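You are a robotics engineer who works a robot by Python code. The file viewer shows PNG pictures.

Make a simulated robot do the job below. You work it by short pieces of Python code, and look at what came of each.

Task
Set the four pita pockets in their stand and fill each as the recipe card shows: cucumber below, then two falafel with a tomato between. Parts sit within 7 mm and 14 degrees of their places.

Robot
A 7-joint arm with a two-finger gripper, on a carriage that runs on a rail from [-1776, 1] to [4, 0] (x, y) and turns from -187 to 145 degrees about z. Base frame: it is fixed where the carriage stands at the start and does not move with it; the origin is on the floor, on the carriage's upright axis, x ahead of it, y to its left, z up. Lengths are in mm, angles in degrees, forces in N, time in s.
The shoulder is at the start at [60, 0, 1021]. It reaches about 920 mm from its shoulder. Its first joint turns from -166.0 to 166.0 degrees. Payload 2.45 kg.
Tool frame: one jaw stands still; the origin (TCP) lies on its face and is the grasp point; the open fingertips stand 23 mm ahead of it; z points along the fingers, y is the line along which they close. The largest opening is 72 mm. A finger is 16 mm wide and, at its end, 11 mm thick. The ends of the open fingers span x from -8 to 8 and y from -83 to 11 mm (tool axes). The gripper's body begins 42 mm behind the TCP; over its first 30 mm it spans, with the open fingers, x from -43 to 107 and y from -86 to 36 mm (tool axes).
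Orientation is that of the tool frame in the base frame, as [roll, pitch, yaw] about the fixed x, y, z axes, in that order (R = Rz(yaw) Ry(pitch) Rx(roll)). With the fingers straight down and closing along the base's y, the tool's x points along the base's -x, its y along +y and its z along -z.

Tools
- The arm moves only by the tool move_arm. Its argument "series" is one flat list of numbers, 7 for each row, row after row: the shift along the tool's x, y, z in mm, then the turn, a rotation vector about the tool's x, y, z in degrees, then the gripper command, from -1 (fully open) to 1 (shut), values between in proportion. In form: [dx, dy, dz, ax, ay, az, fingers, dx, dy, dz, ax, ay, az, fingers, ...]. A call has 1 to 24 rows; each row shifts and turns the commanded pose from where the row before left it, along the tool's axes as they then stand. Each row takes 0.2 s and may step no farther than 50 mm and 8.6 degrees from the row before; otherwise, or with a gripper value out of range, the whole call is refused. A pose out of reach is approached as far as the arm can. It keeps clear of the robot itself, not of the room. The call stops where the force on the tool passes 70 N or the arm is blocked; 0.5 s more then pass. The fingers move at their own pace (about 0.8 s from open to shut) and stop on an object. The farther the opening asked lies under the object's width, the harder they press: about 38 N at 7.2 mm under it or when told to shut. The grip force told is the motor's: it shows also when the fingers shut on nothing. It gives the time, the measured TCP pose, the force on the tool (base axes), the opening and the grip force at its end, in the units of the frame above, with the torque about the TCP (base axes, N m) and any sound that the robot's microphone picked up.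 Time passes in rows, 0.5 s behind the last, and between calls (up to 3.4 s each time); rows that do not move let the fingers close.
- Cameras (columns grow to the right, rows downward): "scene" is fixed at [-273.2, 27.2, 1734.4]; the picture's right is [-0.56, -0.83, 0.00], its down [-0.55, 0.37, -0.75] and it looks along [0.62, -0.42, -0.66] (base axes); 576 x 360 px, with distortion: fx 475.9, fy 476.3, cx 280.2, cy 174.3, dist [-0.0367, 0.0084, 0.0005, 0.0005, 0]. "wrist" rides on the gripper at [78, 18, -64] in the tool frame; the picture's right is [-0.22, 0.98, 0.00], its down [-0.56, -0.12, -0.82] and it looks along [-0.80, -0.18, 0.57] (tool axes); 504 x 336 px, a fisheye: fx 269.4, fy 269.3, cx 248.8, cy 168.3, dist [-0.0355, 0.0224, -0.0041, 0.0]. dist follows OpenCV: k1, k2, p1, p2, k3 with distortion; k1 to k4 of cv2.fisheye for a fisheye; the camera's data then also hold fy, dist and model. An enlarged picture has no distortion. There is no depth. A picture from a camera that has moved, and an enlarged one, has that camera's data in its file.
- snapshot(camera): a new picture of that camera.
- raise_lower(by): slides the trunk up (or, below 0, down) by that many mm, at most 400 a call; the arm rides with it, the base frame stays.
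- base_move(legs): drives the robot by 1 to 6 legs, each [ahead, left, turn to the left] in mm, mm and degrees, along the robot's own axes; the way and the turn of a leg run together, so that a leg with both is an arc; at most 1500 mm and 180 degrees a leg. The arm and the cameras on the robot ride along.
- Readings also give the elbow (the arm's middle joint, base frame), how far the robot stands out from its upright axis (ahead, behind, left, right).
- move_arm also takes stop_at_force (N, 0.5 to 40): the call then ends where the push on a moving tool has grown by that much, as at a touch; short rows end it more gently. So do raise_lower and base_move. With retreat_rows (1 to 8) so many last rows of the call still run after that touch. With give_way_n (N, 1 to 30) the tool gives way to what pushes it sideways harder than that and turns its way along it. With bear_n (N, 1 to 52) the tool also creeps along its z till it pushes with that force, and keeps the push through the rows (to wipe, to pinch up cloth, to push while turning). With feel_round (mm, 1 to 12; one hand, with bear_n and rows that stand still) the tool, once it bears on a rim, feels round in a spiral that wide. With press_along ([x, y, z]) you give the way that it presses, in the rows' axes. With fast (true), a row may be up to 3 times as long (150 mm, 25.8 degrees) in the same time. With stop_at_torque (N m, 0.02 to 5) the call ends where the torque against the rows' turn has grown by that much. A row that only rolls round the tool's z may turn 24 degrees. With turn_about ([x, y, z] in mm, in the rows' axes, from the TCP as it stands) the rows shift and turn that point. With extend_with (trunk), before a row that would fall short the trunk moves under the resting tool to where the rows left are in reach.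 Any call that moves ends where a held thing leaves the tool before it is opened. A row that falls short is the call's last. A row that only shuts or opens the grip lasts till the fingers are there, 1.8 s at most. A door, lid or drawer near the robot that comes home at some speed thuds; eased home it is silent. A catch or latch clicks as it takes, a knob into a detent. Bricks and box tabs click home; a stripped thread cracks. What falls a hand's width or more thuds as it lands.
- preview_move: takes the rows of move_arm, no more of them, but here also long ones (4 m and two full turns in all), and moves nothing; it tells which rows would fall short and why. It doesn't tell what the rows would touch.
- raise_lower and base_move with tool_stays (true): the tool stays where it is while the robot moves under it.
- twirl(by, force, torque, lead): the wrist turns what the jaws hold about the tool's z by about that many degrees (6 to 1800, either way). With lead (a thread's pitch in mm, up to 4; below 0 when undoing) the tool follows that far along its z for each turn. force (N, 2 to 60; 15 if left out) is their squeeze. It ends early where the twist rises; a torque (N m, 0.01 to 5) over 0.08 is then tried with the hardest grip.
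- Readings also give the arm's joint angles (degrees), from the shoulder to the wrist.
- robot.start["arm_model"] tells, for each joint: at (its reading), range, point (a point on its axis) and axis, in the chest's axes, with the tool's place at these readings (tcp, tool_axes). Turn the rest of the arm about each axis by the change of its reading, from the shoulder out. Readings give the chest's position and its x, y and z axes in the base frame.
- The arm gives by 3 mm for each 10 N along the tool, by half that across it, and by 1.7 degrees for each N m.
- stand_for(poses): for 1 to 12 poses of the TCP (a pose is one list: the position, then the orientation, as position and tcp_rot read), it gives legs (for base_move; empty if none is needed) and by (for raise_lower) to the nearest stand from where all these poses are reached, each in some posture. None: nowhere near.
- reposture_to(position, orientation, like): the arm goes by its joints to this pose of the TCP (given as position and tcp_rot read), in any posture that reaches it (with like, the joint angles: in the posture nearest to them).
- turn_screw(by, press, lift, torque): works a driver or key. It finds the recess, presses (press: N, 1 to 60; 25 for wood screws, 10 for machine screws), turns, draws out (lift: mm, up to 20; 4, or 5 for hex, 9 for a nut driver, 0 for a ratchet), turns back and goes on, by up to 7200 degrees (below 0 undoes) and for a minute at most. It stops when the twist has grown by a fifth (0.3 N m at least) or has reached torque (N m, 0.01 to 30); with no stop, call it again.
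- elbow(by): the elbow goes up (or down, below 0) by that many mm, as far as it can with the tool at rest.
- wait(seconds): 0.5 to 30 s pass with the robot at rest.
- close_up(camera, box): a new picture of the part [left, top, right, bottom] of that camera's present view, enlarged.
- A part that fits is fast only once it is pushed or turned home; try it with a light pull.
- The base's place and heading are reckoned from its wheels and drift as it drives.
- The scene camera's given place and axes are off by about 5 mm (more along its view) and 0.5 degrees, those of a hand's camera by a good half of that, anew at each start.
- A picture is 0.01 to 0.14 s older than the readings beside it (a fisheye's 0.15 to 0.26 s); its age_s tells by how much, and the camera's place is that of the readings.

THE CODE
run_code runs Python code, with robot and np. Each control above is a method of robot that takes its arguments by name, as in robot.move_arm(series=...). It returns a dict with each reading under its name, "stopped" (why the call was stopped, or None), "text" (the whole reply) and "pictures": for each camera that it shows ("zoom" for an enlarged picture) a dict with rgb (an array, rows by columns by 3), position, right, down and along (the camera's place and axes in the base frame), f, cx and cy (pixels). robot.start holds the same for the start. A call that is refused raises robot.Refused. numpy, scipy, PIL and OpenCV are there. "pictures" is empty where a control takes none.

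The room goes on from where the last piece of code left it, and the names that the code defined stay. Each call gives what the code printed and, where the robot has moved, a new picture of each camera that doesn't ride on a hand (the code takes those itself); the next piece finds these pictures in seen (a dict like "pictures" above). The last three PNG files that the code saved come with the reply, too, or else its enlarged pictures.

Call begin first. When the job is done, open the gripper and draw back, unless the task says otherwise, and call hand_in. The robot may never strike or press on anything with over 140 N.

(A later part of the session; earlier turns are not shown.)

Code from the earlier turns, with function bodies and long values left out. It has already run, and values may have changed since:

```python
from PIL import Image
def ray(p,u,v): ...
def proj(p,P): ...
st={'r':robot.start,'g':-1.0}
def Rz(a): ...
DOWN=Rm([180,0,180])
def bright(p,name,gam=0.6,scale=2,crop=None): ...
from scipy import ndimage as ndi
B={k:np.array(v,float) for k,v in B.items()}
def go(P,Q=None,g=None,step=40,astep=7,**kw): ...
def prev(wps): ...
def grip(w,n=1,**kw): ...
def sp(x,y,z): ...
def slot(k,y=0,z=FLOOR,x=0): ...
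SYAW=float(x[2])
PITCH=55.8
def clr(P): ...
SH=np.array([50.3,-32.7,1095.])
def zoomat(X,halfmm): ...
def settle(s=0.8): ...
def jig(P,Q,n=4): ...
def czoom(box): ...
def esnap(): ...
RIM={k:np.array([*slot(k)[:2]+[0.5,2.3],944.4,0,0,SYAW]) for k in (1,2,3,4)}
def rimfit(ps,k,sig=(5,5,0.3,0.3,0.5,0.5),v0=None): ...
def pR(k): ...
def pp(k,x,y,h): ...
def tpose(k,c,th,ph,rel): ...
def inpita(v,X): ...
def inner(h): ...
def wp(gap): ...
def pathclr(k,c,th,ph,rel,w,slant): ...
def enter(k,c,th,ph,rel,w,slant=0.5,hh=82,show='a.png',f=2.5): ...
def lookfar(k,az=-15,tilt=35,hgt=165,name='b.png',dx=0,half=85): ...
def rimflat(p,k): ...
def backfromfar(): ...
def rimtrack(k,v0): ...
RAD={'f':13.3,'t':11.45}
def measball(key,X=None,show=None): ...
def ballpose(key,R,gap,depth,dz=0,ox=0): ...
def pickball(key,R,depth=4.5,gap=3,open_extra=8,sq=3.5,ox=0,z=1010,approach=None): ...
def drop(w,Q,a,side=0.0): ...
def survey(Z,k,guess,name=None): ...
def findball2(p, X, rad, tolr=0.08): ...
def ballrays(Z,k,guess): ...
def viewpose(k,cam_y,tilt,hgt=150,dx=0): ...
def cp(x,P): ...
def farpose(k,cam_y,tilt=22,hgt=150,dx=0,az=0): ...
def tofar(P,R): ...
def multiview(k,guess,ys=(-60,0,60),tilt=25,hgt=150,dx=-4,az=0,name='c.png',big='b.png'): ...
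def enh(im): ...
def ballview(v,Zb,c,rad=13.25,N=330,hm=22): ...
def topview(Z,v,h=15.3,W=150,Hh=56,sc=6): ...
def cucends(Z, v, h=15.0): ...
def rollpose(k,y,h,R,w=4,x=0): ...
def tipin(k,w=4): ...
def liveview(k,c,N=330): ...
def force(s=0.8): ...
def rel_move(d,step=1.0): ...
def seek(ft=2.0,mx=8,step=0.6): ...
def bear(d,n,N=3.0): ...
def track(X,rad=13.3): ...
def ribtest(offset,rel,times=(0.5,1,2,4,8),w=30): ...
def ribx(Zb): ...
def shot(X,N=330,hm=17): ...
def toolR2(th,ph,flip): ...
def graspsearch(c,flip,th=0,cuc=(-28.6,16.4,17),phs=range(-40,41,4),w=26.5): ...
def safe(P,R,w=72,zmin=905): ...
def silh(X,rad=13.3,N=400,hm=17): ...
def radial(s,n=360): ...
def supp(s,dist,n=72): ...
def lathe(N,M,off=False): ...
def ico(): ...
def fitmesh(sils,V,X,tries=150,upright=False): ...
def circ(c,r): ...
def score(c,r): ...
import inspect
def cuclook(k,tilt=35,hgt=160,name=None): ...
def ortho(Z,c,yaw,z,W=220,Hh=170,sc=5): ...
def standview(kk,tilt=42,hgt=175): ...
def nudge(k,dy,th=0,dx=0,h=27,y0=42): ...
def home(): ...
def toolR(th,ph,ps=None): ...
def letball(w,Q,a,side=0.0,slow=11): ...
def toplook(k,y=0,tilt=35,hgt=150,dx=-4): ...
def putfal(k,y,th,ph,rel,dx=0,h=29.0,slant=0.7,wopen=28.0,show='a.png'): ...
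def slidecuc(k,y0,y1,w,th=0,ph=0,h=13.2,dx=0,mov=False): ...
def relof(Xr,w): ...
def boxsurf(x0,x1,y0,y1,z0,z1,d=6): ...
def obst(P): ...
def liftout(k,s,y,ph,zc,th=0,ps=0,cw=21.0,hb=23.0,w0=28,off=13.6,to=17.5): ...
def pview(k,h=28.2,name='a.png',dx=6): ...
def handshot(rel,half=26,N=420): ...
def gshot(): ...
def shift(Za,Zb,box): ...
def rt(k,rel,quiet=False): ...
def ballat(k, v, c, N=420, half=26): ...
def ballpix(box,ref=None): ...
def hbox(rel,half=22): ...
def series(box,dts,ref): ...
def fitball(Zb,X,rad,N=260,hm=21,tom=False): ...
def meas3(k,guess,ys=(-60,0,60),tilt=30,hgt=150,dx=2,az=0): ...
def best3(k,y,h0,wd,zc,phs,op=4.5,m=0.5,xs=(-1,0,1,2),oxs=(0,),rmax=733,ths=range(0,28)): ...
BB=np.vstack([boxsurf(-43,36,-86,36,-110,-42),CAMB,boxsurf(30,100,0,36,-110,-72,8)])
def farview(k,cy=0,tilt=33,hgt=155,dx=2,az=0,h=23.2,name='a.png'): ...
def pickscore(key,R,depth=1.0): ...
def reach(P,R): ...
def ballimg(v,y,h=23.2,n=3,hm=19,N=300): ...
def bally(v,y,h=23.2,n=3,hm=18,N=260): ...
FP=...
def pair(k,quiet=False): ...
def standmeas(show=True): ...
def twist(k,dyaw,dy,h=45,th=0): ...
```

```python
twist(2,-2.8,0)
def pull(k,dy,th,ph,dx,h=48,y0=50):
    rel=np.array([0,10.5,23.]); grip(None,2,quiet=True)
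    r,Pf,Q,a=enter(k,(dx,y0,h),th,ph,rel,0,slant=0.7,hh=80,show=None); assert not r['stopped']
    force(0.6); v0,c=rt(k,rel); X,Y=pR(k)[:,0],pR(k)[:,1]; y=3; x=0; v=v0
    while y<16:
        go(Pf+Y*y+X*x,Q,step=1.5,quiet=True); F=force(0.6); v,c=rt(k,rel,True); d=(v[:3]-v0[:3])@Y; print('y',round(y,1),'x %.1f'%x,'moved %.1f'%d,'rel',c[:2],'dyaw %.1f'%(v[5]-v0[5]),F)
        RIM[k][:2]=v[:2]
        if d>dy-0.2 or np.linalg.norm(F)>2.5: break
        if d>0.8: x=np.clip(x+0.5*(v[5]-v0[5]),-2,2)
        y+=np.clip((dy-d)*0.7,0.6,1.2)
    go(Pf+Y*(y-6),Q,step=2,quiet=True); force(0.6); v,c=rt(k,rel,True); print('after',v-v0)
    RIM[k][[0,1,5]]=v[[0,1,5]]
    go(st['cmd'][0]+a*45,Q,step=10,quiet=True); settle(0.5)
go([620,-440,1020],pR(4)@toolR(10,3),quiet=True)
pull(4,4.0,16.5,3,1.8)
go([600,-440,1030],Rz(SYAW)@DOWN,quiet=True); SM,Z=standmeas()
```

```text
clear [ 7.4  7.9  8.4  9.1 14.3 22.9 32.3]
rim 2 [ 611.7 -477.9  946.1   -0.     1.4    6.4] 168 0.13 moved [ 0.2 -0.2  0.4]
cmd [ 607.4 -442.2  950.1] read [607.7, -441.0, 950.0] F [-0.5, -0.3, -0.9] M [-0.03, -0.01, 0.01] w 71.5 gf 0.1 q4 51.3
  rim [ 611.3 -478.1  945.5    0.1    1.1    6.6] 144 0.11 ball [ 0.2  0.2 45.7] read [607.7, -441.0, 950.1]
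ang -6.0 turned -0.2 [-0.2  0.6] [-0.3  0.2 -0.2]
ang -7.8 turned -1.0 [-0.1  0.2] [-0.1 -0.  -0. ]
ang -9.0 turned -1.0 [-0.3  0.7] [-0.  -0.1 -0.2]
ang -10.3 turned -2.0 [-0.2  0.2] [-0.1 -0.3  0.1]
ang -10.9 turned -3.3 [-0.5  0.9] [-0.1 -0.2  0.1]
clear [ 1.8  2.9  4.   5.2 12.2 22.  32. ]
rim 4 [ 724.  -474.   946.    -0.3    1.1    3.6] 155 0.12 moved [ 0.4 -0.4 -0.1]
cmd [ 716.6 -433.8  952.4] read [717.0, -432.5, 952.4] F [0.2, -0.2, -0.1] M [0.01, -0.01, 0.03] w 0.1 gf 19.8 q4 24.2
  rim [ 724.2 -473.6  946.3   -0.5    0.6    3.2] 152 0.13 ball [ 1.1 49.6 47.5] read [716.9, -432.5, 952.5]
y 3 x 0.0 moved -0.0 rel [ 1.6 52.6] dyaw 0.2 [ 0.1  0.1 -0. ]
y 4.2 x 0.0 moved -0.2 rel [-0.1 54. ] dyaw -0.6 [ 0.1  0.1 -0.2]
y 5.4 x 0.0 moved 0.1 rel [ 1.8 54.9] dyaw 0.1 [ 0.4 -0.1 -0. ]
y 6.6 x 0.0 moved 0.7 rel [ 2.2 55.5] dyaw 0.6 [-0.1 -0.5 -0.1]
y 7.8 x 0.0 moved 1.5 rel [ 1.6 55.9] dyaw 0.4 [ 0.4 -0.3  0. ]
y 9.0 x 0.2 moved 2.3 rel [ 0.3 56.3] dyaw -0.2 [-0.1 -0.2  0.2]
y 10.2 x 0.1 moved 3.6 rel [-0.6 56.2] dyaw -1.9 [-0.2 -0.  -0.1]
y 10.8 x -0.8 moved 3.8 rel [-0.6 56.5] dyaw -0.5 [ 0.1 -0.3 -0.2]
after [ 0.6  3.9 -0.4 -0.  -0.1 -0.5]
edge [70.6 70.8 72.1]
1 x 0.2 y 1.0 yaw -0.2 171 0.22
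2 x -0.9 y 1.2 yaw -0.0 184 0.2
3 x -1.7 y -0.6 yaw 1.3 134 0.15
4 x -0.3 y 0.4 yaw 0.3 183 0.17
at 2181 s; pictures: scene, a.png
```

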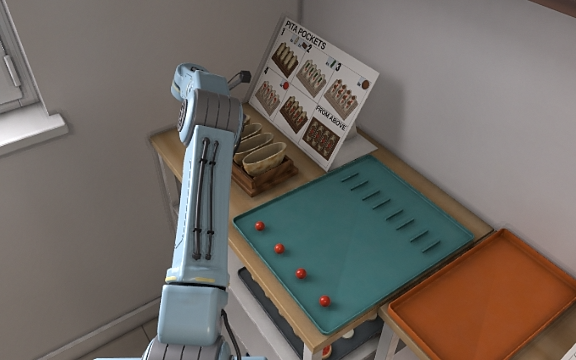

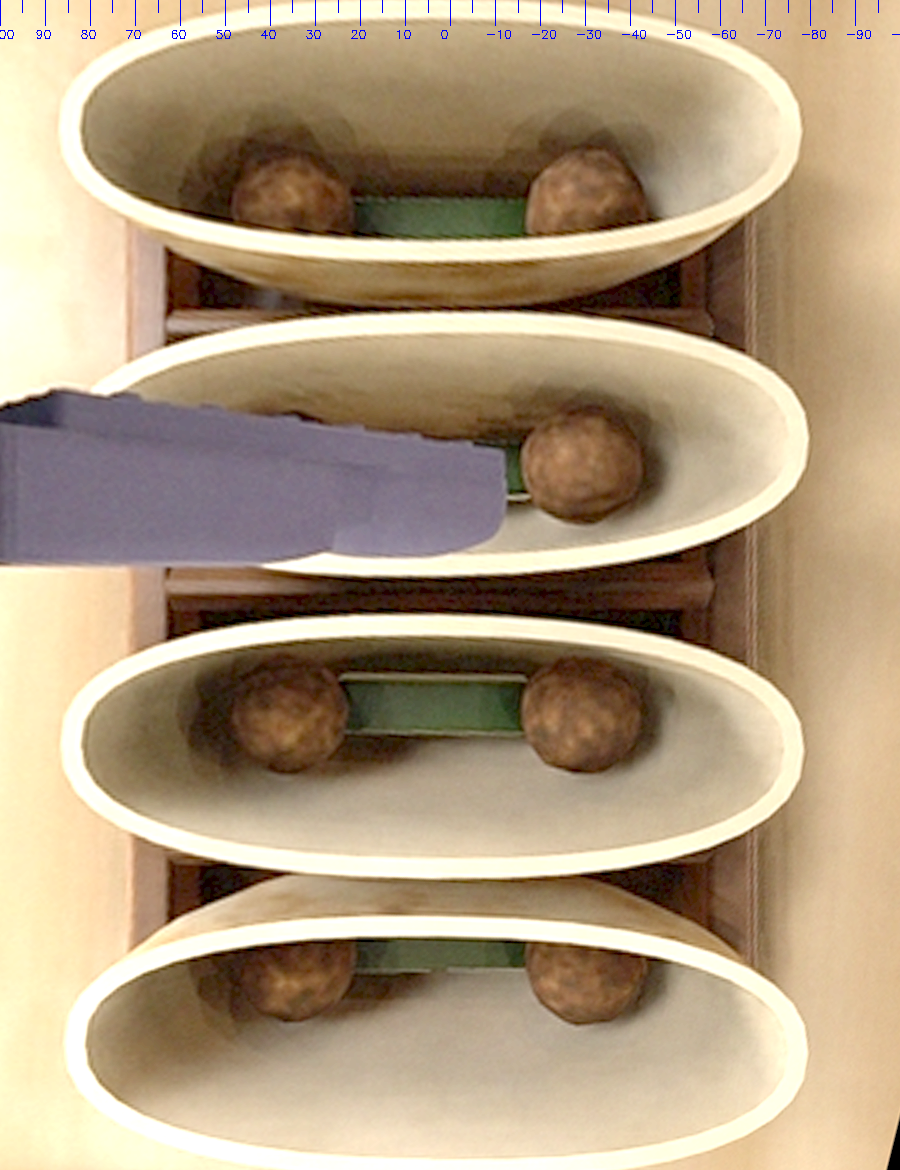

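```python
home(); print(RAD)
Xr,vis=pickball('t2',DOWN,depth=0.0,sq=2.2); Image.fromarray(vis).resize((480,480)).save('b.png')
```

```text
{'f': 13.3, 't': 11.45}
t2 [ 315.1 -365.1  875.9] [ 315.6 -365.3  875.2] q 1.00 moved [-1.   0.8  0. ]
cmd [ 315.1 -353.2  898.9] read [316.3, -352.1, 899.0] F [-0.8, -0.4, 1.7] M [-0.01, -0.01, 0.02] w 21.6 gf 10.6 q4 124.5
in hand [ -0.7 -11.   23.6] [  0.  -10.8  22.9] q 0.82 w 21.6
at 2201 s; pictures: scene, b.png
```

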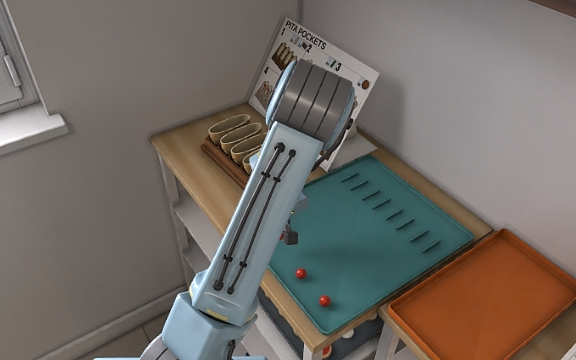

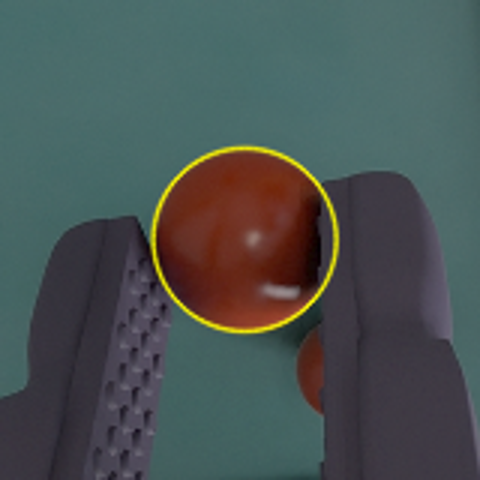

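```python
rel=np.array([0,-10.9,23.0]); T=np.array([290,-500,876.0+4])
go(T+[0,0,30]-DOWN@rel,DOWN,step=25,quiet=True); settle(0.5); jig(T+[0,0,10]-DOWN@rel,DOWN,3); go(T-DOWN@rel,DOWN,step=3,quiet=True); force()
def tompos(X):
    Z=zoomat(X,45); im=Z['rgb'].astype(float); m=ndi.gaussian_filter(im[...,0]-im[...,1]*1.25,1.2)>4
    lab,n=ndi.label(m)
    if n==0: return None,Z
    s=ndi.sum(m,lab,range(1,n+1)); M=ndi.binary_fill_holes(lab==1+np.argmax(s)); cy,cx=ndi.center_of_mass(M)
    o,d=ray(Z,cx,cy); return o+d*(X[2]-o[2])/d[2],Z
X0,Z0=tompos(T); print(X0)
r=grip(25,1,quiet=True); t0=r['time']; X=np.array([290,-500,876.]); ims=[Z0['rgb']]
for dt in (0,0.5,0.5,0.5,1,1,2,4):
    if dt: r=robot.wait(seconds=dt)
    Xn,Z=tompos(X); print(round(r['time']-t0,1),Xn,r['width'])
    if Xn is not None: X=Xn
    ims.append(Z['rgb'])
Image.fromarray(np.hstack([(255*(ims[i]/255.)**0.6).astype(np.uint8) for i in (0,1,-1)])).save('a.png')
```

```text
[ 289.7 -500.6  880. ]
0.0 [ 289.2 -500.8  876. ] 24.8
0.5 [ 289.1 -501.   876. ] 24.8
1.0 [ 289.1 -501.   876. ] 24.8
1.5 [ 289.1 -501.   876. ] 24.8
2.5 [ 289.1 -501.   876. ] 24.8
3.5 [ 289.1 -501.   876. ] 24.8
5.5 [ 289.1 -501.   876. ] 24.8
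9.5 [ 289.1 -501.   876. ] 24.8
at 2220 s; pictures: scene, a.png
```

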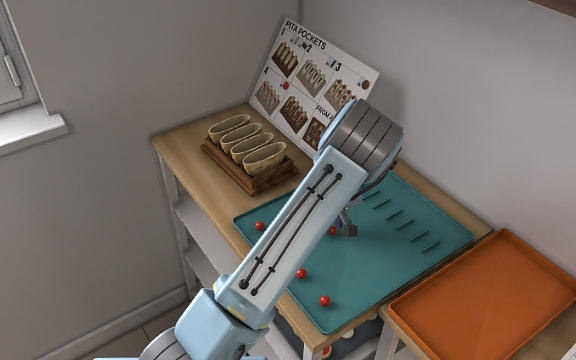

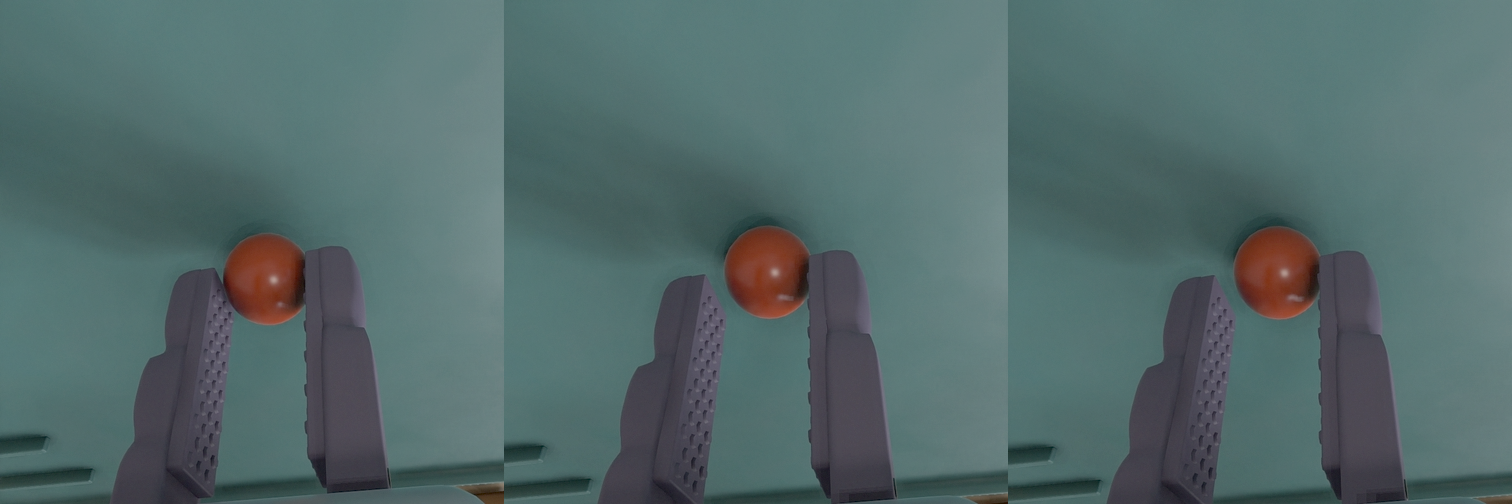

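```python
B['t2']=np.array([289.1,-501.0,876.0])
def fsurf(w):
    pts=[]
    for z in np.concatenate([[23,22,20.5,18],np.linspace(15,-42,20)]):
        t=np.interp(z,[-42,5,18,21,23],[14,13,11.2,10.3,8.5]); xb=np.interp(z,[-42,0,23],[8,7,5.5])
        for x,yy in [(s*8,0) for s in(-1,1)]+[(s*8,0.6*t) for s in(-1,1)]+[(q,t) for q in np.linspace(-xb,xb,5)]+([(q,u) for q in(-4,0,4) for u in(0,3,6)] if z==23 else []):
            pts+=[(x,yy,z),(x,-w-yy,z)]
    return np.array(pts)
FAL={1:(31.9,-32.8),2:(33.0,-32.6),3:(32.8,-31.9),4:(31.5,-34.0)}
def tclr(k,Pts):
    d=[np.linalg.norm(Pts-[0,y,23.8],axis=1).min()-13.6 for y in FAL[k]]
    return min(clr(Pts).min(),*d)
def besttom(k,zc=24,y0=0,op=28.0,m=1.0,ths=range(0,26,2),phs=range(-2,22,2),pss=(-30,-20,-10,0,10,20,30),xs=(0,),rmax=735):
    out=[]; F=fsurf(op); Rk=pR(k); o=pp(k,0,0,0); bestdh=99
    for th in ths:
      for ph in phs:
        for ps in pss:
          R=toolR(th,ph,ps); Rw=Rk@R; FR=F@R.T
          for dx in xs:
            t0=np.array([dx,y0,26.9])-R@np.array([0,-11,zc])
            if np.linalg.norm(o+Rk@t0+[0,0,15]-181.6*Rw[:,2]-SH)>rmax: continue
            for dh in np.arange(0,min(30,bestdh+2.5),0.5):
                if tclr(k,FR+t0+[0,0,dh])>=m and min(tclr(k,FR+t0+[0,0,dh]-R[:,2]*d*[0.7,0.7,1]) for d in(5,15))>=m:
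                    ob=obst(BB@Rw.T+o+Rk@(t0+[0,0,dh]))['pita']
                    if ob>=3: out.append((dh+0.05*th+0.04*abs(ph)+0.03*abs(ps)+0.5*abs(dx),dh,th,ph,ps,dx,ob)); bestdh=min(bestdh,dh); break
    out.sort(); return np.round(out[:4],1)
for k in RIM: RIM[k][3:5]=0
print(1,besttom(1,ths=(0,),phs=range(0,12,2))); print(2,besttom(2,ths=(0,2,4),phs=range(0,12,2)))
print(3,besttom(3,ths=range(2,16,2),phs=range(0,16,2))); print(4,besttom(4,y0=-0.4,ths=range(8,26,2),phs=range(2,24,2),pss=(-20,-10,0,10,20),xs=(0,1)))
```

```text
1 [[  6.7   6.5   0.    6.    0.    0.   30.1]
 [  7.2   7.    0.    4.    0.    0.   32.5]
 [  7.3   6.5   0.    4.  -20.    0.   31.4]
 [  7.3   6.5   0.    4.   20.    0.   31.4]]
2 [[ 6.2  6.   0.   6.   0.   0.  29.6]
 [ 6.3  6.   0.   8.   0.   0.  27.7]
 [ 6.3  6.   2.   6.   0.   0.  28.1]
 [ 6.4  6.   2.   8.   0.   0.  26.3]]
3 [[ 6.4  6.   2.   8.   0.   0.  26.5]
 [ 6.5  6.   4.   8.   0.   0.  25.1]
 [ 6.6  6.   6.   8.   0.   0.  23.7]
 [ 6.7  6.   8.   8.   0.   0.  22. ]]
4 [[ 7.6  6.5 18.   6.   0.   0.   7.8]
 [ 8.7  7.5 18.   8.   0.   0.   7. ]
 [ 8.7  7.  20.   6.   0.   1.   4.8]
 [ 9.2  7.5 20.   4.   0.   1.   6.8]]
at 2220 s; pictures: none, as the robot has not moved
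```

```python
c,Rc=st['cmd']; go(c+[0,0.8,6],Rc,step=2,quiet=True); go(c+[0,0.8,110],Rc,step=25,quiet=True); home()
def pull(k,dy,th,ph,dx,h=48,y0=50):
    s=np.sign(dy); rel=np.array([0,10.5*s,23.]); grip(None,2,quiet=True)
    r,Pf,Q,a=enter(k,(dx,y0*s,h),th,ph,rel,0,slant=0.7,hh=80,show=None); assert not r['stopped']
    vs=[]; X,Y=pR(k)[:,0],pR(k)[:,1]*s
    for y in (0,1.5,3):
        go(Pf+Y*y,Q,quiet=True); force(0.6); v,c=rt(k,rel,True); vs.append(v)
    v0=np.mean(vs,0); y=4; x=np.clip(dx-c[0],-1,1)
    while y<16:
        go(Pf+Y*y+X*x,Q,step=1.5,quiet=True); F=force(0.6); v,c=rt(k,rel,True); d=(v[:3]-v0[:3])@Y; print('y',round(y,1),'x %.1f'%x,'moved %.1f'%d,'rel',c[:2],'dyaw %.1f'%(v[5]-v0[5]),F)
        if d>abs(dy)-0.2 or np.linalg.norm(F)>2.5: break
        y+=0.6
    go(Pf+Y*(y-5),Q,step=2,quiet=True); force(0.6); v,c=rt(k,rel,True); print('after',v-v0)
    RIM[k][[0,1,5]]=v[[0,1,5]]
    go(st['cmd'][0]+a*45,Q,step=10,quiet=True); settle(0.5)
pull(2,-1.2,1,2,0.3)
go([620,-440,1020],pR(4)@toolR(10,3),quiet=True)
pull(4,0.9,16.5,3,1.5)
go([600,-440,1030],Rz(SYAW)@DOWN,quiet=True); SM,Z=standmeas()
```

```text
clear [ 5.8  6.5  7.   8.7 15.8 25.  34.6]
Traceback (most recent call last):
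  File "code184", line 16, in <module>
    pull(2,-1.2,1,2,0.3)
    ~~~~^^^^^^^^^^^^^^^^
  File "code184", line 4, in pull
    r,Pf,Q,a=enter(k,(dx,y0*s,h),th,ph,rel,0,slant=0.7,hh=80,show=None); assert not r['stopped']
             ~~~~~^^^^^^^^^^^^^^^^^^^^^^^^^^^^^^^^^^^^^^^^^^^^^^^^^^^^^
  File "code73", line 11, in enter
    t=prev(wps+[(Pf,Q)]); assert 'every row' in t,t
                                 ^^^^^^^^^^^^^^^^
AssertionError: would fall short: row 2, 3 (row 2: the arm is stretched; short by 6.0 mm and 0.0 degrees; another posture of the arm reaches the last pose; with extend_with the robot looks for a place from which the rows are in reach)
at 2228 s; pictures: scene
```

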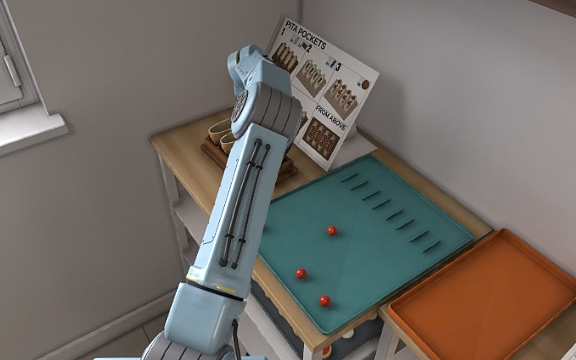

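```python
pull(2,-1.2,2,10,0.3,h=47)
go([620,-440,1020],pR(4)@toolR(10,3),quiet=True)
pull(4,0.9,16.5,3,1.5)
go([600,-440,1030],Rz(SYAW)@DOWN,quiet=True); SM,Z=standmeas()
```

```text
clear [ 5.7  6.6  7.5  8.6 14.7 23.  32. ]
rim 2 [ 610.7 -478.4  946.4   -0.1    1.5    3. ] 167 0.15 moved [-0.1 -1.1  0.2]
cmd [ 611.9 -514.1  950.2] read [612.5, -514.1, 948.4] F [0.1, 0.7, -0.7] M [0.01, -0.02, 0.01] w 0.0 gf 30.1 q4 39.9
y 4 x 0.3 moved -0.7 rel [  0.4 -54.4] dyaw -0.6 [-0.2  0.5  0.1]
y 4.6 x 0.3 moved 0.3 rel [ -0.2 -54. ] dyaw -0.4 [-0.1  0.3 -0.2]
y 5.2 x 0.3 moved -0.8 rel [  1.2 -55.7] dyaw -0.6 [-0.2 -0.1 -0.1]
y 5.8 x 0.3 moved -0.0 rel [  0.8 -55.5] dyaw -0.4 [ 0.1 -0.1 -0.2]
y 6.4 x 0.3 moved -0.5 rel [  0.5 -56.6] dyaw -0.0 [-0.4 -0.1  0. ]
y 7.0 x 0.3 moved -0.5 rel [  1.6 -57.2] dyaw -0.5 [ 0.1 -0.  -0.2]
y 7.6 x 0.3 moved -0.2 rel [  0.2 -57.5] dyaw 0.2 [0.1 0.3 0.1]
y 8.2 x 0.3 moved -0.4 rel [  1.6 -58.3] dyaw -0.7 [ 0.1  0.2 -0.3]
y 8.8 x 0.3 moved -0.2 rel [  1.2 -58.7] dyaw -1.2 [-0.2  0.2 -0.2]
y 9.4 x 0.3 moved 0.0 rel [  1.6 -59.1] dyaw -0.1 [ 0.   0.3 -0.1]
y 10.0 x 0.3 moved 1.0 rel [  1.  -58.8] dyaw -0.2 [ 0.3  0.3 -0.1]
y 10.6 x 0.3 moved 1.1 rel [  2.2 -59.2] dyaw -1.3 [0.2 0.2 0.1]
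after [ 0.3 -1.5 -0.3  0.1  0.2  0.1]
clear [ 1.5  2.6  3.7  4.9 12.2 22.  32. ]
rim 4 [ 723.7 -469.9  945.7   -0.3    1.     3.5] 155 0.11 moved [-1.1 -0.1 -0.4]
cmd [ 716.1 -429.6  952.1] read [717.1, -430.3, 952.1] F [0.1, 0.3, 0.1] M [-0.02, 0.02, -0.01] w 0.0 gf 30.0 q4 27.0
y 4 x 1.0 moved 0.1 rel [ 1.6 53.8] dyaw -0.1 [-0.1 -0.2  0.3]
y 4.6 x 1.0 moved 0.1 rel [ 1.  54.3] dyaw 0.2 [-0.4 -0.2 -0.2]
y 5.2 x 1.0 moved -0.1 rel [ 0.8 55.1] dyaw -0.3 [0.2 0.2 0.2]
y 5.8 x 1.0 moved 0.5 rel [ 1.2 55.1] dyaw -0.1 [-0.1 -0.2 -0.2]
y 6.4 x 1.0 moved 1.0 rel [ 2.1 55.2] dyaw -0.1 [ 0.1 -0.1  0.1]
after [-0.2  0.9  0.7 -0.1 -0.1 -0.9]
edge [70.1 71.1 72.3]
1 x -0.1 y 0.2 yaw 0.2 178 0.26
2 x -0.9 y -1.8 yaw 0.3 180 0.17
3 x -1.9 y -0.7 yaw 1.7 135 0.18
4 x -0.6 y 1.1 yaw -0.2 184 0.24
at 2294 s; pictures: scene, a.png
```

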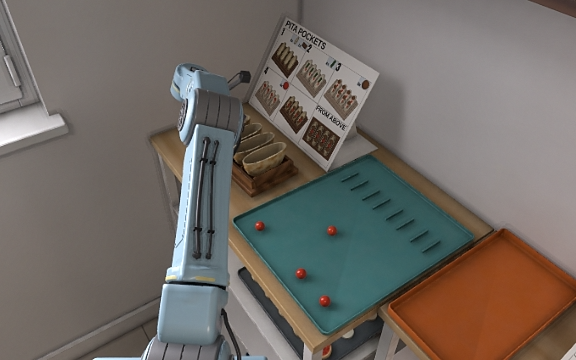

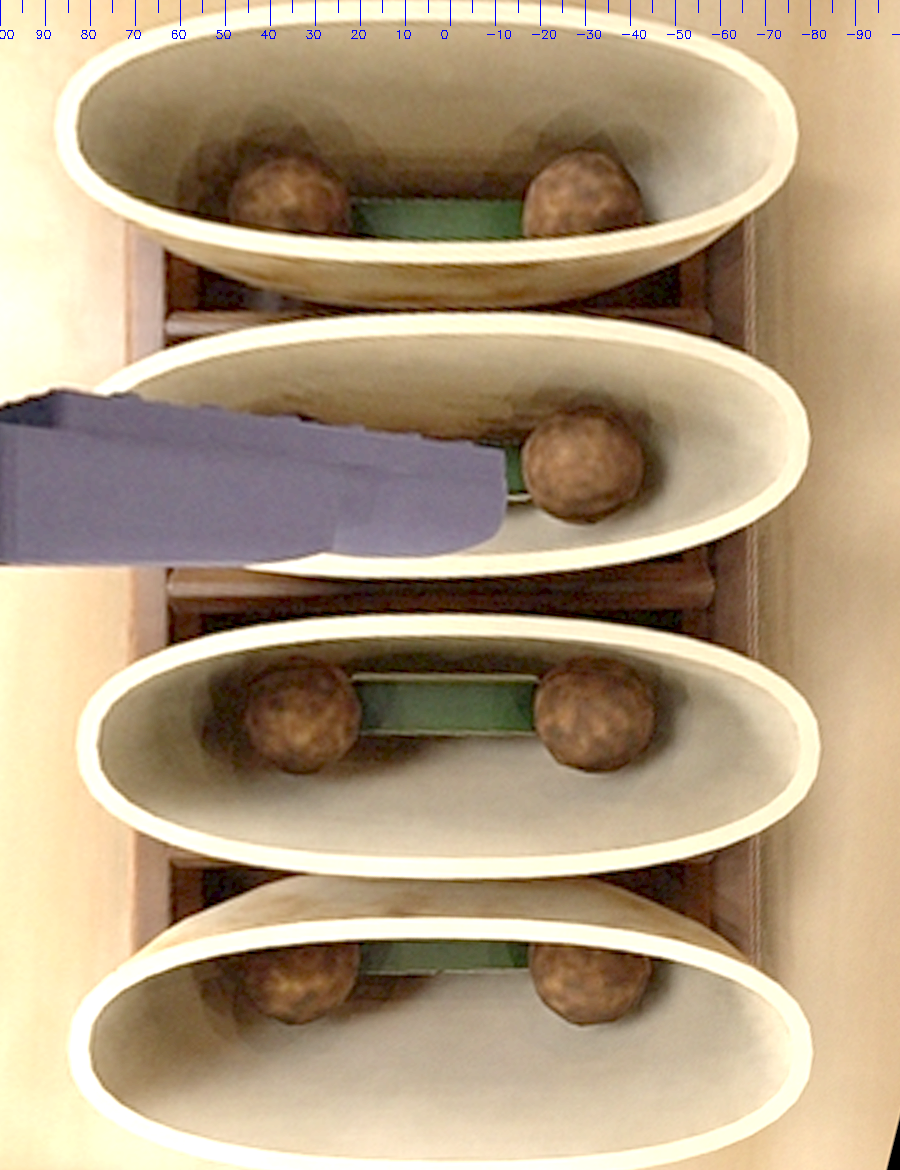

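```python
def rt2(k,kr):
    Z=czoom([20,20,400,336]); out=[]
    for kk in (k,kr):
        bst=None
        for d in ((0,0),(0,1.5),(0,-1.5),(1.5,0),(-1.5,0)):
            v,n,e=rimfit([Z],kk,v0=RIM[kk]*[1,1,1,0,0,1]+[d[0],d[1],0,0,0,0],sig=(8,8,2,2,2,4))
            if bst is None or n/(e+0.1)>bst[1]/(bst[2]+0.1): bst=(v,n,e)
        out.append(bst)
    return out
def pull2(k,kr,dy,th,ph,dx,h=48,y0=50):
    s=np.sign(dy); rel=np.array([0,10.5*s,23.]); grip(None,2,quiet=True)
    r,Pf,Q,a=enter(k,(dx,y0*s,h),th,ph,rel,0,slant=0.7,hh=80,show=None); assert not r['stopped']
    X,Y=pR(k)[:,0],pR(k)[:,1]*s; ds=[]
    for y in (0,1.5,3):
        go(Pf+Y*y,Q,quiet=True); force(0.6); A,B_=rt2(k,kr); ds.append((A[0]-B_[0])[:3]@Y)
    d0=np.mean(ds); print(np.round(ds,2),A[1:],B_[1:]); y=4
    while y<16:
        go(Pf+Y*y,Q,step=1.5,quiet=True); F=force(0.6); A,B_=rt2(k,kr); d=(A[0]-B_[0])[:3]@Y-d0; print('y',round(y,1),'moved %.2f'%d,'dyaw %.1f'%(A[0][5]-B_[0][5]),F)
        if d>abs(dy)-0.35 or np.linalg.norm(F)>2.5: break
        y+=0.5
    go(Pf+Y*(y-5),Q,step=5,quiet=True); force(0.6); A,B_=rt2(k,kr); print('after %.2f'%((A[0]-B_[0])[:3]@Y-d0))
    RIM[k][[0,1,5]]=A[0][[0,1,5]]
    go(st['cmd'][0]+a*45,Q,step=10,quiet=True); settle(0.5)
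RIM[2][1]=-480; home(); pull2(2,3,1.4,0,0,0.3,h=47)
SM,Z=standmeas()
```

```text
clear [ 5.6  6.2  6.7  7.8 14.9 24.1 33.8]
rim 2 [ 611.4 -479.5  946.4   -0.2    1.7    3.1] 163 0.13 moved [-0.4  0.5  0. ]
cmd [ 609.3 -440.1  952.3] read [609.0, -440.8, 952.2] F [0.3, 0.3, -0.3] M [0.01, -0.02, 0.0] w 0.0 gf 28.3 q4 51.0
[-2. -2. -2.] (143, 0.12534075545075085) (123, 0.1511426428428951)
y 4 moved -0.06 dyaw -1.5 [ 0.2 -0.3  0.4]
y 4.5 moved -0.05 dyaw -1.5 [-0.5 -0.2 -0.2]
y 5.0 moved -0.07 dyaw -1.4 [-0.   0.1  0. ]
y 5.5 moved -0.07 dyaw -1.4 [ 0.1 -0.4 -0.1]
y 6.0 moved -0.07 dyaw -1.3 [-0.1 -0.2  0.3]
y 6.5 moved -0.09 dyaw -1.2 [0.3 0.1 0.3]
y 7.0 moved -0.08 dyaw -1.2 [ 0.6  0.1 -0.1]
y 7.5 moved 0.55 dyaw -1.6 [ 0.1  0.  -0.2]
y 8.0 moved 0.56 dyaw -2.0 [-0.1 -0.2 -0.1]
y 8.5 moved 1.60 dyaw -2.2 [-0.5 -0.4  0. ]
after 1.39
edge [70.7 71.2 72.6]
1 x 0.1 y 0.5 yaw 0.1 174 0.24
2 x -0.8 y -0.0 yaw -0.9 180 0.17
3 x -1.7 y -0.5 yaw 1.6 132 0.15
4 x -0.4 y 1.1 yaw -0.3 183 0.16
at 2337 s; pictures: scene, a.png
```

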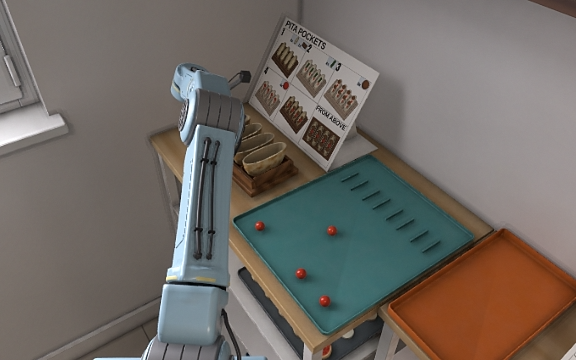

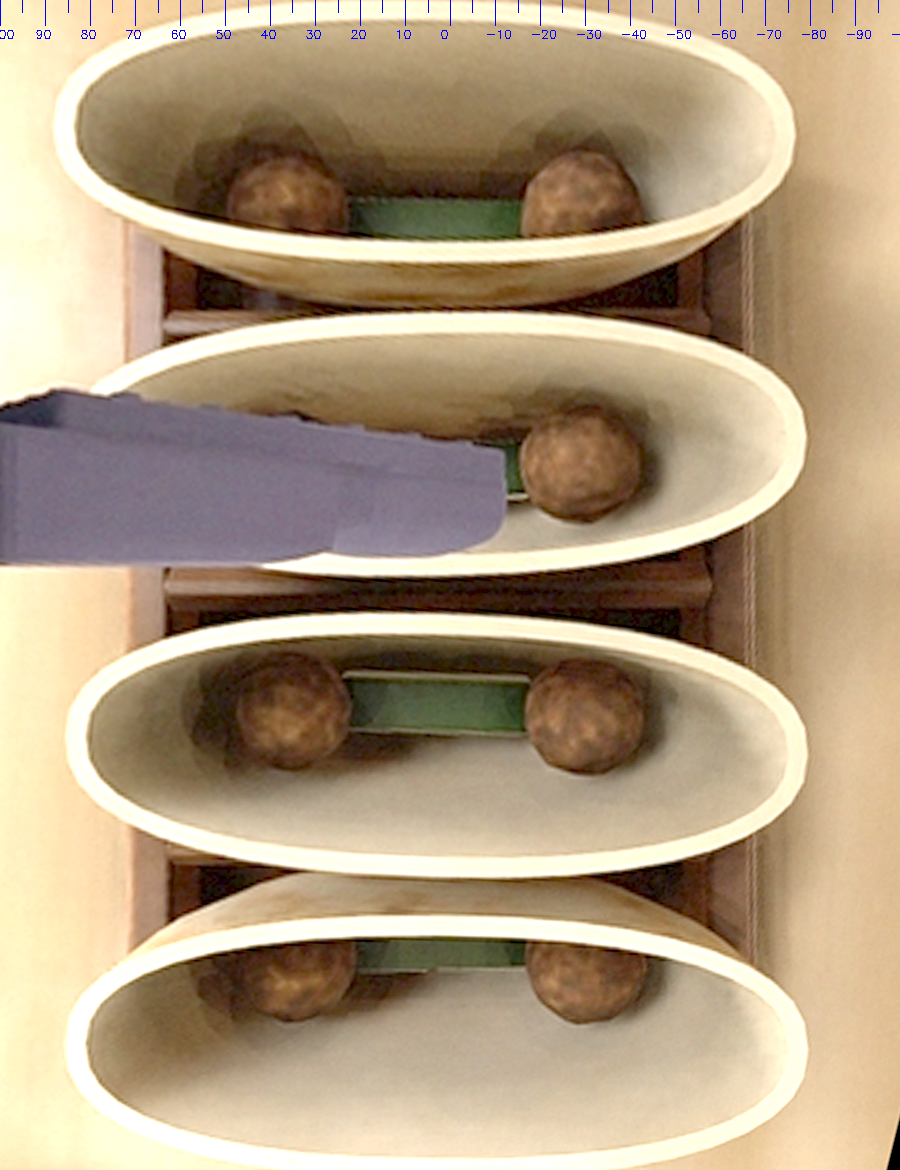

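```python
def fsurf(w):
    pts=[]
    for z in np.concatenate([[23,21,18],np.linspace(15,-42,20)]):
        t=np.interp(z,[-42,5,23],[14,13,11])
        for x,yy in [(s*8,u*t) for s in(-1,1) for u in (0,0.5)]+[(q,t) for q in np.linspace(-7.5,7.5,5)]+([(q,u) for q in(-4,0,4) for u in(0,4,8)] if z==23 else []):
            pts+=[(x,yy,z),(x,-w-yy,z)]
    return np.array(pts)
TP={}
for k in RIM: RIM[k][3:5]=0
TP[1]=besttom(1,zc=23.5,ths=(0,),phs=range(0,12,2),pss=(0,))[0]; TP[2]=besttom(2,zc=23.5,ths=(0,2),phs=range(0,12,2),pss=(0,))[0]
TP[3]=besttom(3,zc=23.5,ths=range(2,12,2),phs=range(0,14,2),pss=(0,),rmax=732)[0]; TP[4]=besttom(4,zc=23.5,y0=-0.4,ths=range(12,24,1),phs=range(2,16,2),pss=(0,),xs=(0,1),rmax=734)[0]
print(TP)
def puttom(key,k,y0=0.0):
    _,dh,th,ph,ps,dx,_=TP[k]
    Xr,vis=pickball(key,toolR(th,ph,0),depth=-0.5,sq=2.2); w=st['r']['width']; assert 20.3<w<22.6,w
    rel=np.array([0.5*Xr[0],-(w/2+0.1),Xr[2]-0.4]); print(rel); assert 21<rel[2]<26
    go([520,-440,1020],pR(k)@toolR(th,ph,0),step=25,quiet=True)
    r,Pf,Q,a=enter(k,(dx,y0+0.3,26.9+dh),th,ph,rel,w,slant=0.7,hh=84,show=None)
    F=force(); v,c=rt(k,rel); print(F,st['r']['width'])
    return r,Q,a,rel,c,F
home(); r,Q,a,rel,c,F=puttom('t2',1); Image.fromarray(handshot(rel)).save('a.png')
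```

```text
{1: array([ 9.2,  9. ,  0. ,  4. ,  0. ,  0. , 34. ]), 2: array([ 8.7,  8.5,  0. ,  4. ,  0. ,  0. , 33.5]), 3: array([ 8.9,  8.5,  4. ,  4. ,  0. ,  0. , 30.6]), 4: array([10.7,  9.5, 20. ,  4. ,  0. ,  0. ,  7.7])}
t2 [ 291.5 -500.8  876. ] [ 291.3 -500.7  876.3] q 1.00 moved [2.4 0.2 0. ]
cmd [ 291.5 -487.4  898.6] read [292.0, -487.8, 899.0] F [-0.5, 1.1, 0.4] M [0.01, -0.03, 0.03] w 22.3 gf 5.7 q4 106.1
in hand [  0.4 -11.2  23.9] [  0.  -11.3  24.4] q 0.81 w 22.3
[  0.2 -11.2  23.5]
clear [11.2 12.  12.4 13.  13.5 17.5 25.1]
rim 1 [ 556.4 -481.8  947.    -0.3    1.4    2.9] 147 0.12 moved [-0.4  0.1  0.6]
cmd [ 555.5 -468.7  941.6] read [555.3, -469.2, 941.1] F [-0.2, 0.1, -0.2] M [-0.04, 0.0, -0.01] w 22.3 gf 6.2 q4 64.9
  rim [ 556.5 -481.6  946.     0.     1.2    3.5] 136 0.1 ball [-0.6  0.1 36.9] read [555.3, -469.2, 941.3]
[-0.1  0.2  0. ] 22.3
at 2372 s; pictures: scene, a.png
```

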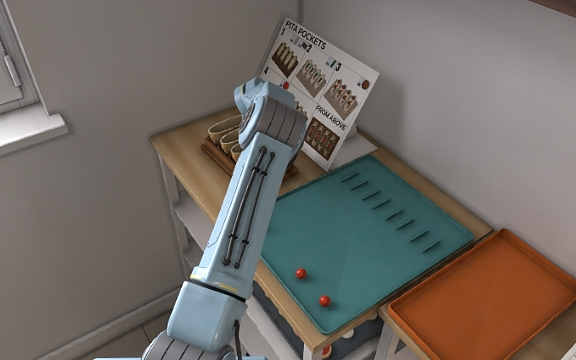

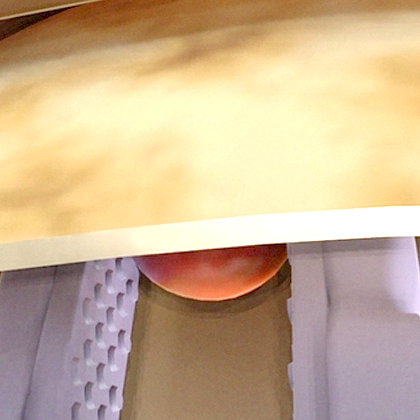

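```python
def droptom(k,rel,Q,a,c,ht,xt=0.4,yt=0.3):
    d=pR(k)@np.clip(np.array([xt,yt,ht])-c,-2.5,2.5)
    go(st['cmd'][0]+d,Q,step=1,quiet=True); F=force(); v,c=rt(k,rel); print(F); assert np.linalg.norm(F)<1.5
    w=st['r']['width']; grip(w+3.4,2,quiet=True); robot.wait(seconds=0.8)
    p=st['cmd'][0].copy(); go(p+a*6,Q,step=2,quiet=True); go(p+a*60,Q,step=10,quiet=True); settle(0.5)
def tomview(k,name='a.png'):
    kw=FP[k]; v,Z2,im=farview(k,0,kw['tilt'],kw['hgt'],kw['dx'],kw['az'],h=26.9,name=name)
    X=v[:3]+Rz(v[5])@[0,0,26.9-64]; Zb=zoomat(X,30); f=ndi.gaussian_filter(np.log(Zb['rgb'].astype(float)+3),(1.5,1.5,0)); m=(f[...,0]-f[...,1])>0.95
    lab,n=ndi.label(ndi.binary_opening(m,iterations=3)); M=ndi.binary_fill_holes(lab==1+np.argmax(ndi.sum(m,lab,range(1,n+1)))); cy,cx=ndi.center_of_mass(M); o,d=ray(Zb,cx,cy)
    v2=v.copy(); v2[3:5]=0; c=inpita(v2,o+d*(X[2]-o[2])/d[2]); print('tomato',k,c,'r %.1f'%(np.sqrt(M.sum()/np.pi)/Zb['f']*np.linalg.norm(X-o)))
    return c,im
droptom(1,rel,Q,a,c,35.2)
c,im=tomview(1)
```

```text
rim [ 556.6 -481.3  945.8    0.     1.1    3.5] 133 0.1 ball [ 0.3 -0.  35.4] read [555.7, -468.4, 939.3]
[ 0.4  0.2 -0. ]
1 rim [ 554.2 -480.3  945.6   -0.    -0.     3. ] 172 0.18 cam [  5.5   1.6 214.8]
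tomato 1 [ 1.8 -1.5 26.9] r 10.9
at 2386 s; pictures: scene, a.png
```

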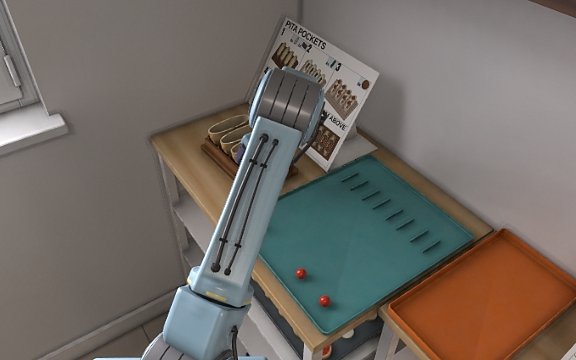

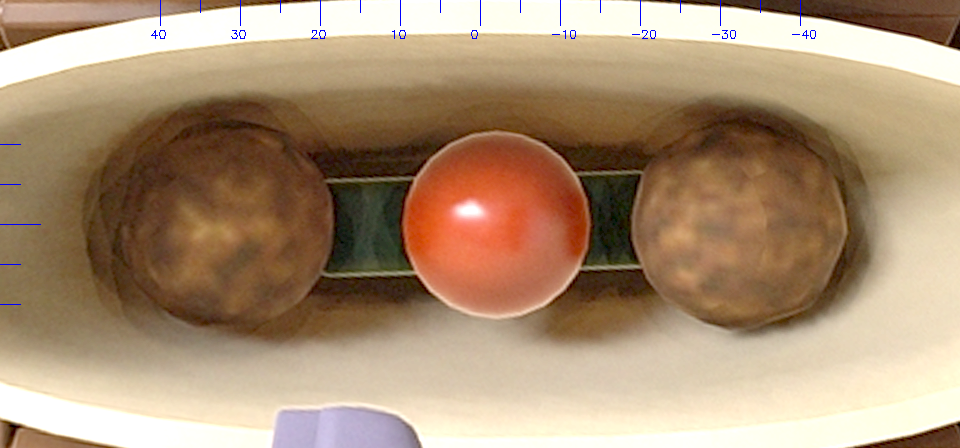

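```python
backfromfar()
r,Q,a,rel,c,F=puttom('t1',2,y0=0.6); assert not r['stopped']
droptom(2,rel,Q,a,c,35.2,yt=1.0)
c,im=tomview(2)
```

```text
t1 [ 401.5 -365.4  875.9] [ 401.5 -365.4  875.8] q 1.00 moved [0.8 0.1 0. ]
cmd [ 401.5 -352.   898.5] read [402.2, -352.2, 898.1] F [0.4, 0.4, 0.8] M [0.02, 0.02, -0.02] w 22.2 gf 6.5 q4 114.1
in hand [  0.5 -11.4  24. ] [  0.  -11.6  24.5] q 0.82 w 22.2
[  0.2 -11.2  23.6]
clear [11.1 11.8 12.2 12.9 13.3 17.1 24.6]
rim 2 [ 611.4 -478.1  945.9   -0.1    1.6    2.2] 161 0.12 moved [ 0.4 -0.  -0.4]
cmd [ 610.7 -464.4  940.1] read [611.8, -464.1, 939.9] F [-0.1, 0.6, -0.4] M [0.02, -0.02, -0.02] w 22.2 gf 6.2 q4 48.0
  rim [ 611.1 -478.7  945.7   -0.2    0.9    1.8] 145 0.09 ball [-0.1  1.5 35.6] read [611.8, -464.1, 940.1]
[ 0.3 -0.5  0.1] 22.2
  rim [ 611.  -478.2  945.8   -0.1    1.     2. ] 145 0.09 ball [ 0.6  0.5 35.1] read [611.2, -466.5, 938.9]
[0.2 0.2 0.1]
2 rim [ 610.  -476.9  944.3   -0.    -0.     2.2] 173 0.18 cam [  5.1   1.9 215.2]
tomato 2 [ 1.7 -0.8 26.9] r 11.0
at 2437 s; pictures: scene, a.png
```

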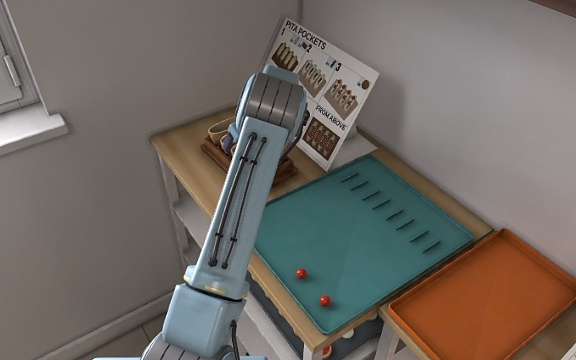

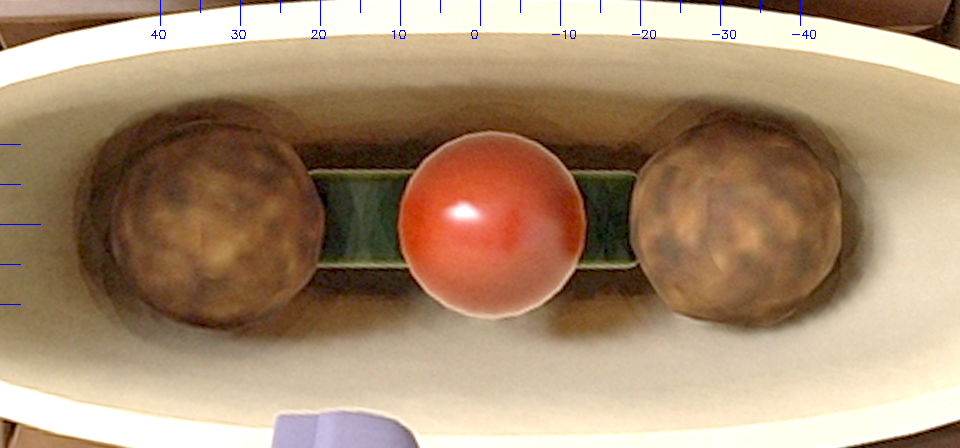

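```python
backfromfar()
r,Q,a,rel,c,F=puttom('t3',3,y0=0.8); assert not r['stopped']
droptom(3,rel,Q,a,c,35.3,yt=1.4)
c,im=tomview(3)
```

```text
t3 [ 230.9 -365.2  876.1] [ 231.4 -365.4  875.5] q 1.00 moved [-0.2  0.9  0. ]
cmd [ 229.3 -351.7  898.6] read [228.5, -352.4, 897.6] F [-0.5, 0.4, -0.1] M [-0.01, 0.01, -0.02] w 22.2 gf 7.5 q4 136.7
in hand [  0.  -11.3  23.2] [  0.  -11.3  23.2] q 0.82 w 22.2
[  0.  -11.2  22.8]
clear [10.5 10.7 10.8 11.2 11.5 14.5 22. ]
rim 3 [ 666.6 -474.3  947.4   -0.2    1.1    4.6] 161 0.11 moved [0.7 0.7 1.2]
cmd [ 663.6 -460.7  940.8] read [663.4, -461.5, 939.4] F [-1.0, 0.2, -0.3] M [-0.01, -0.03, 0.01] w 22.2 gf 7.2 q4 23.9
  rim [ 666.6 -474.1  946.4   -0.     0.7    4.7] 154 0.09 ball [-0.3  0.8 36.4] read [663.2, -461.6, 939.1]
[ 0.1  0.4 -0.2] 22.2
  rim [ 666.7 -474.2  946.3   -0.1    0.6    4.6] 152 0.1 ball [ 0.3  1.5 35.4] read [664.1, -460.5, 939.5]
[-0.  -0.1  0.1]
3 rim [ 665.  -473.2  946.    -0.    -0.     4.4] 172 0.17 cam [  4.7   1.8 214.7]
tomato 3 [ 1.8 -0.1 26.9] r 11.7
at 2491 s; pictures: scene, a.png
```

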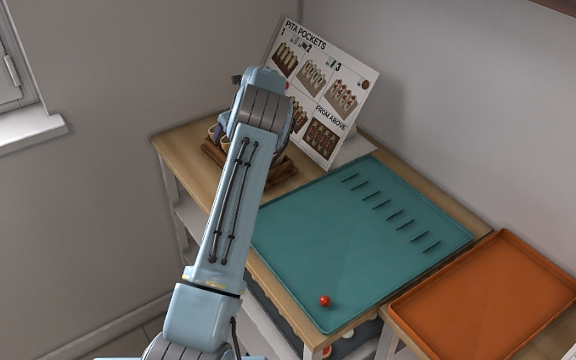

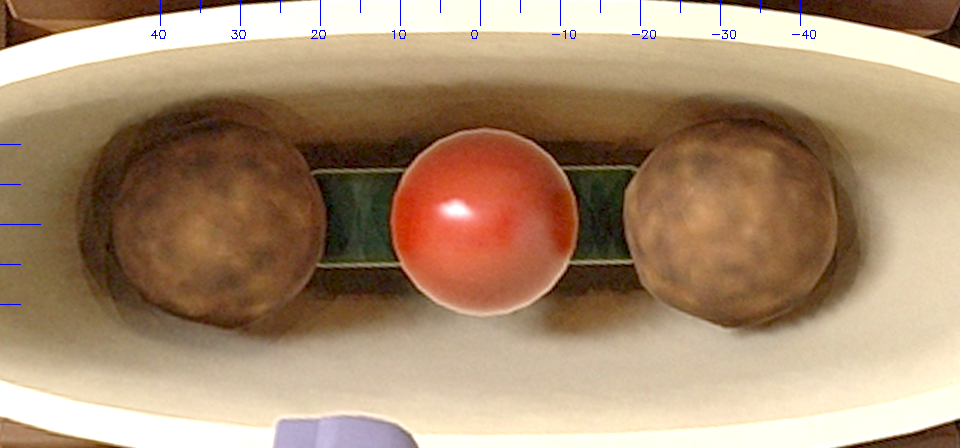

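```python
backfromfar()
_,dh,th,ph,ps,dx,_=TP[4]; R=toolR(th,ph,0); P=ballpose('t4',R,3,-0.5); c_,Rc=st['cmd']
t=prev([([P[0]-10,P[1],1010],R),(P-R[:,2]*46,R),(P,R)]); print(t, obst(np.vstack([BB,fsurf(31)])@R.T+P))
if 'every row' in t:
    r,Q,a,rel,c,F=puttom('t4',4,y0=0.0); print(r['stopped']); bright(esnap(),'a.png',0.5)
```

```text
every row is in reach {'pita': np.float64(365.63558548515056), 'stand': np.float64(348.8809706917887), 'card': 99, 'floor': np.float64(7.733096955652286)}
t4 [ 145.7 -365.1  876.1] [ 147.5 -365.6  874.8] q 1.00 moved [-1.1  1.4  0. ]
cmd [ 137.7 -351.7  897.3] read [138.4, -353.1, 896.6] F [0.6, -0.3, -0.4] M [-0.02, 0.02, 0.0] w 22.0 gf 10.1 q4 143.9
in hand [ -0.3 -11.3  24.4] [  0.  -11.2  24.1] q 0.82 w 21.9
[ -0.1 -11.   24. ]
clear [ 1.   1.4  2.   3.1  4.2  9.6 19.4]
rim 4 [ 723.8 -468.9  946.3   -0.5    0.9    2.2] 156 0.11 moved [-0.4 -0.1  0.7]
cmd [ 714.8 -456.4  940.4] read [716.3, -456.2, 939.4] F [-0.8, -0.3, -0.1] M [0.0, -0.02, 0.01] w 21.9 gf 7.6 q4 24.8
  rim [ 723.2 -469.4  946.5   -0.3   -0.     2.6] 144 0.15 ball [ 0.4  0.7 36.2] read [716.2, -456.2, 939.6]
[ 0.2 -0.5 -0.1] 21.9
None
at 2533 s; pictures: scene, a.png
```

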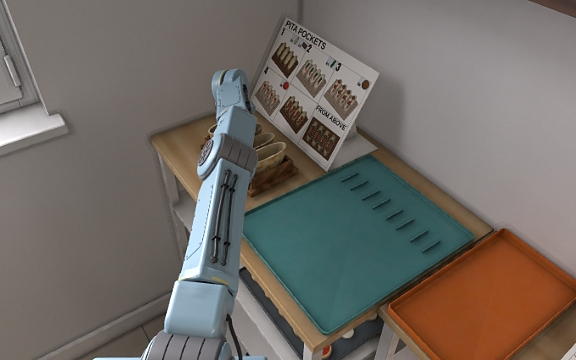

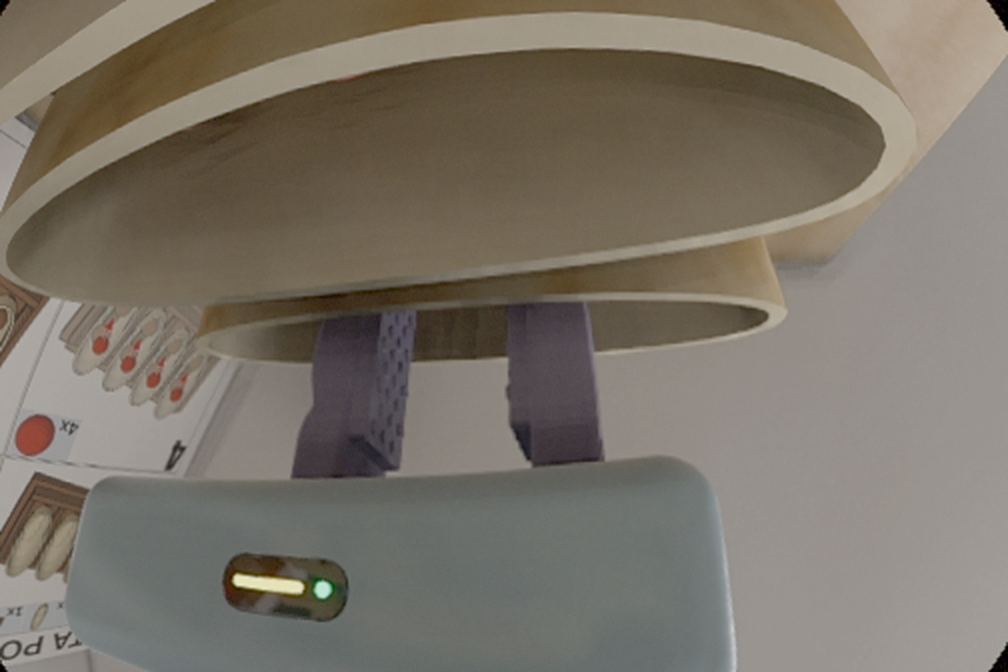

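```python
w=st['r']['width']; grip(w+3.4,2,quiet=True); robot.wait(seconds=0.8)
p=st['cmd'][0].copy(); go(p+a*6,Q,step=2,quiet=True); go(p+a*65,Q,step=10,quiet=True); settle(0.5)
go([600,-450,1040],pR(4)@toolR(8,4),quiet=True)
c,im=tomview(4)
```

```text
4 rim [ 721.7 -468.2  945.4   -0.    -0.     3.6] 171 0.17 cam [  5.9   2.5 214.5]
tomato 4 [ 1.3 -0.7 26.9] r 11.8
at 2547 s; pictures: scene, a.png
```

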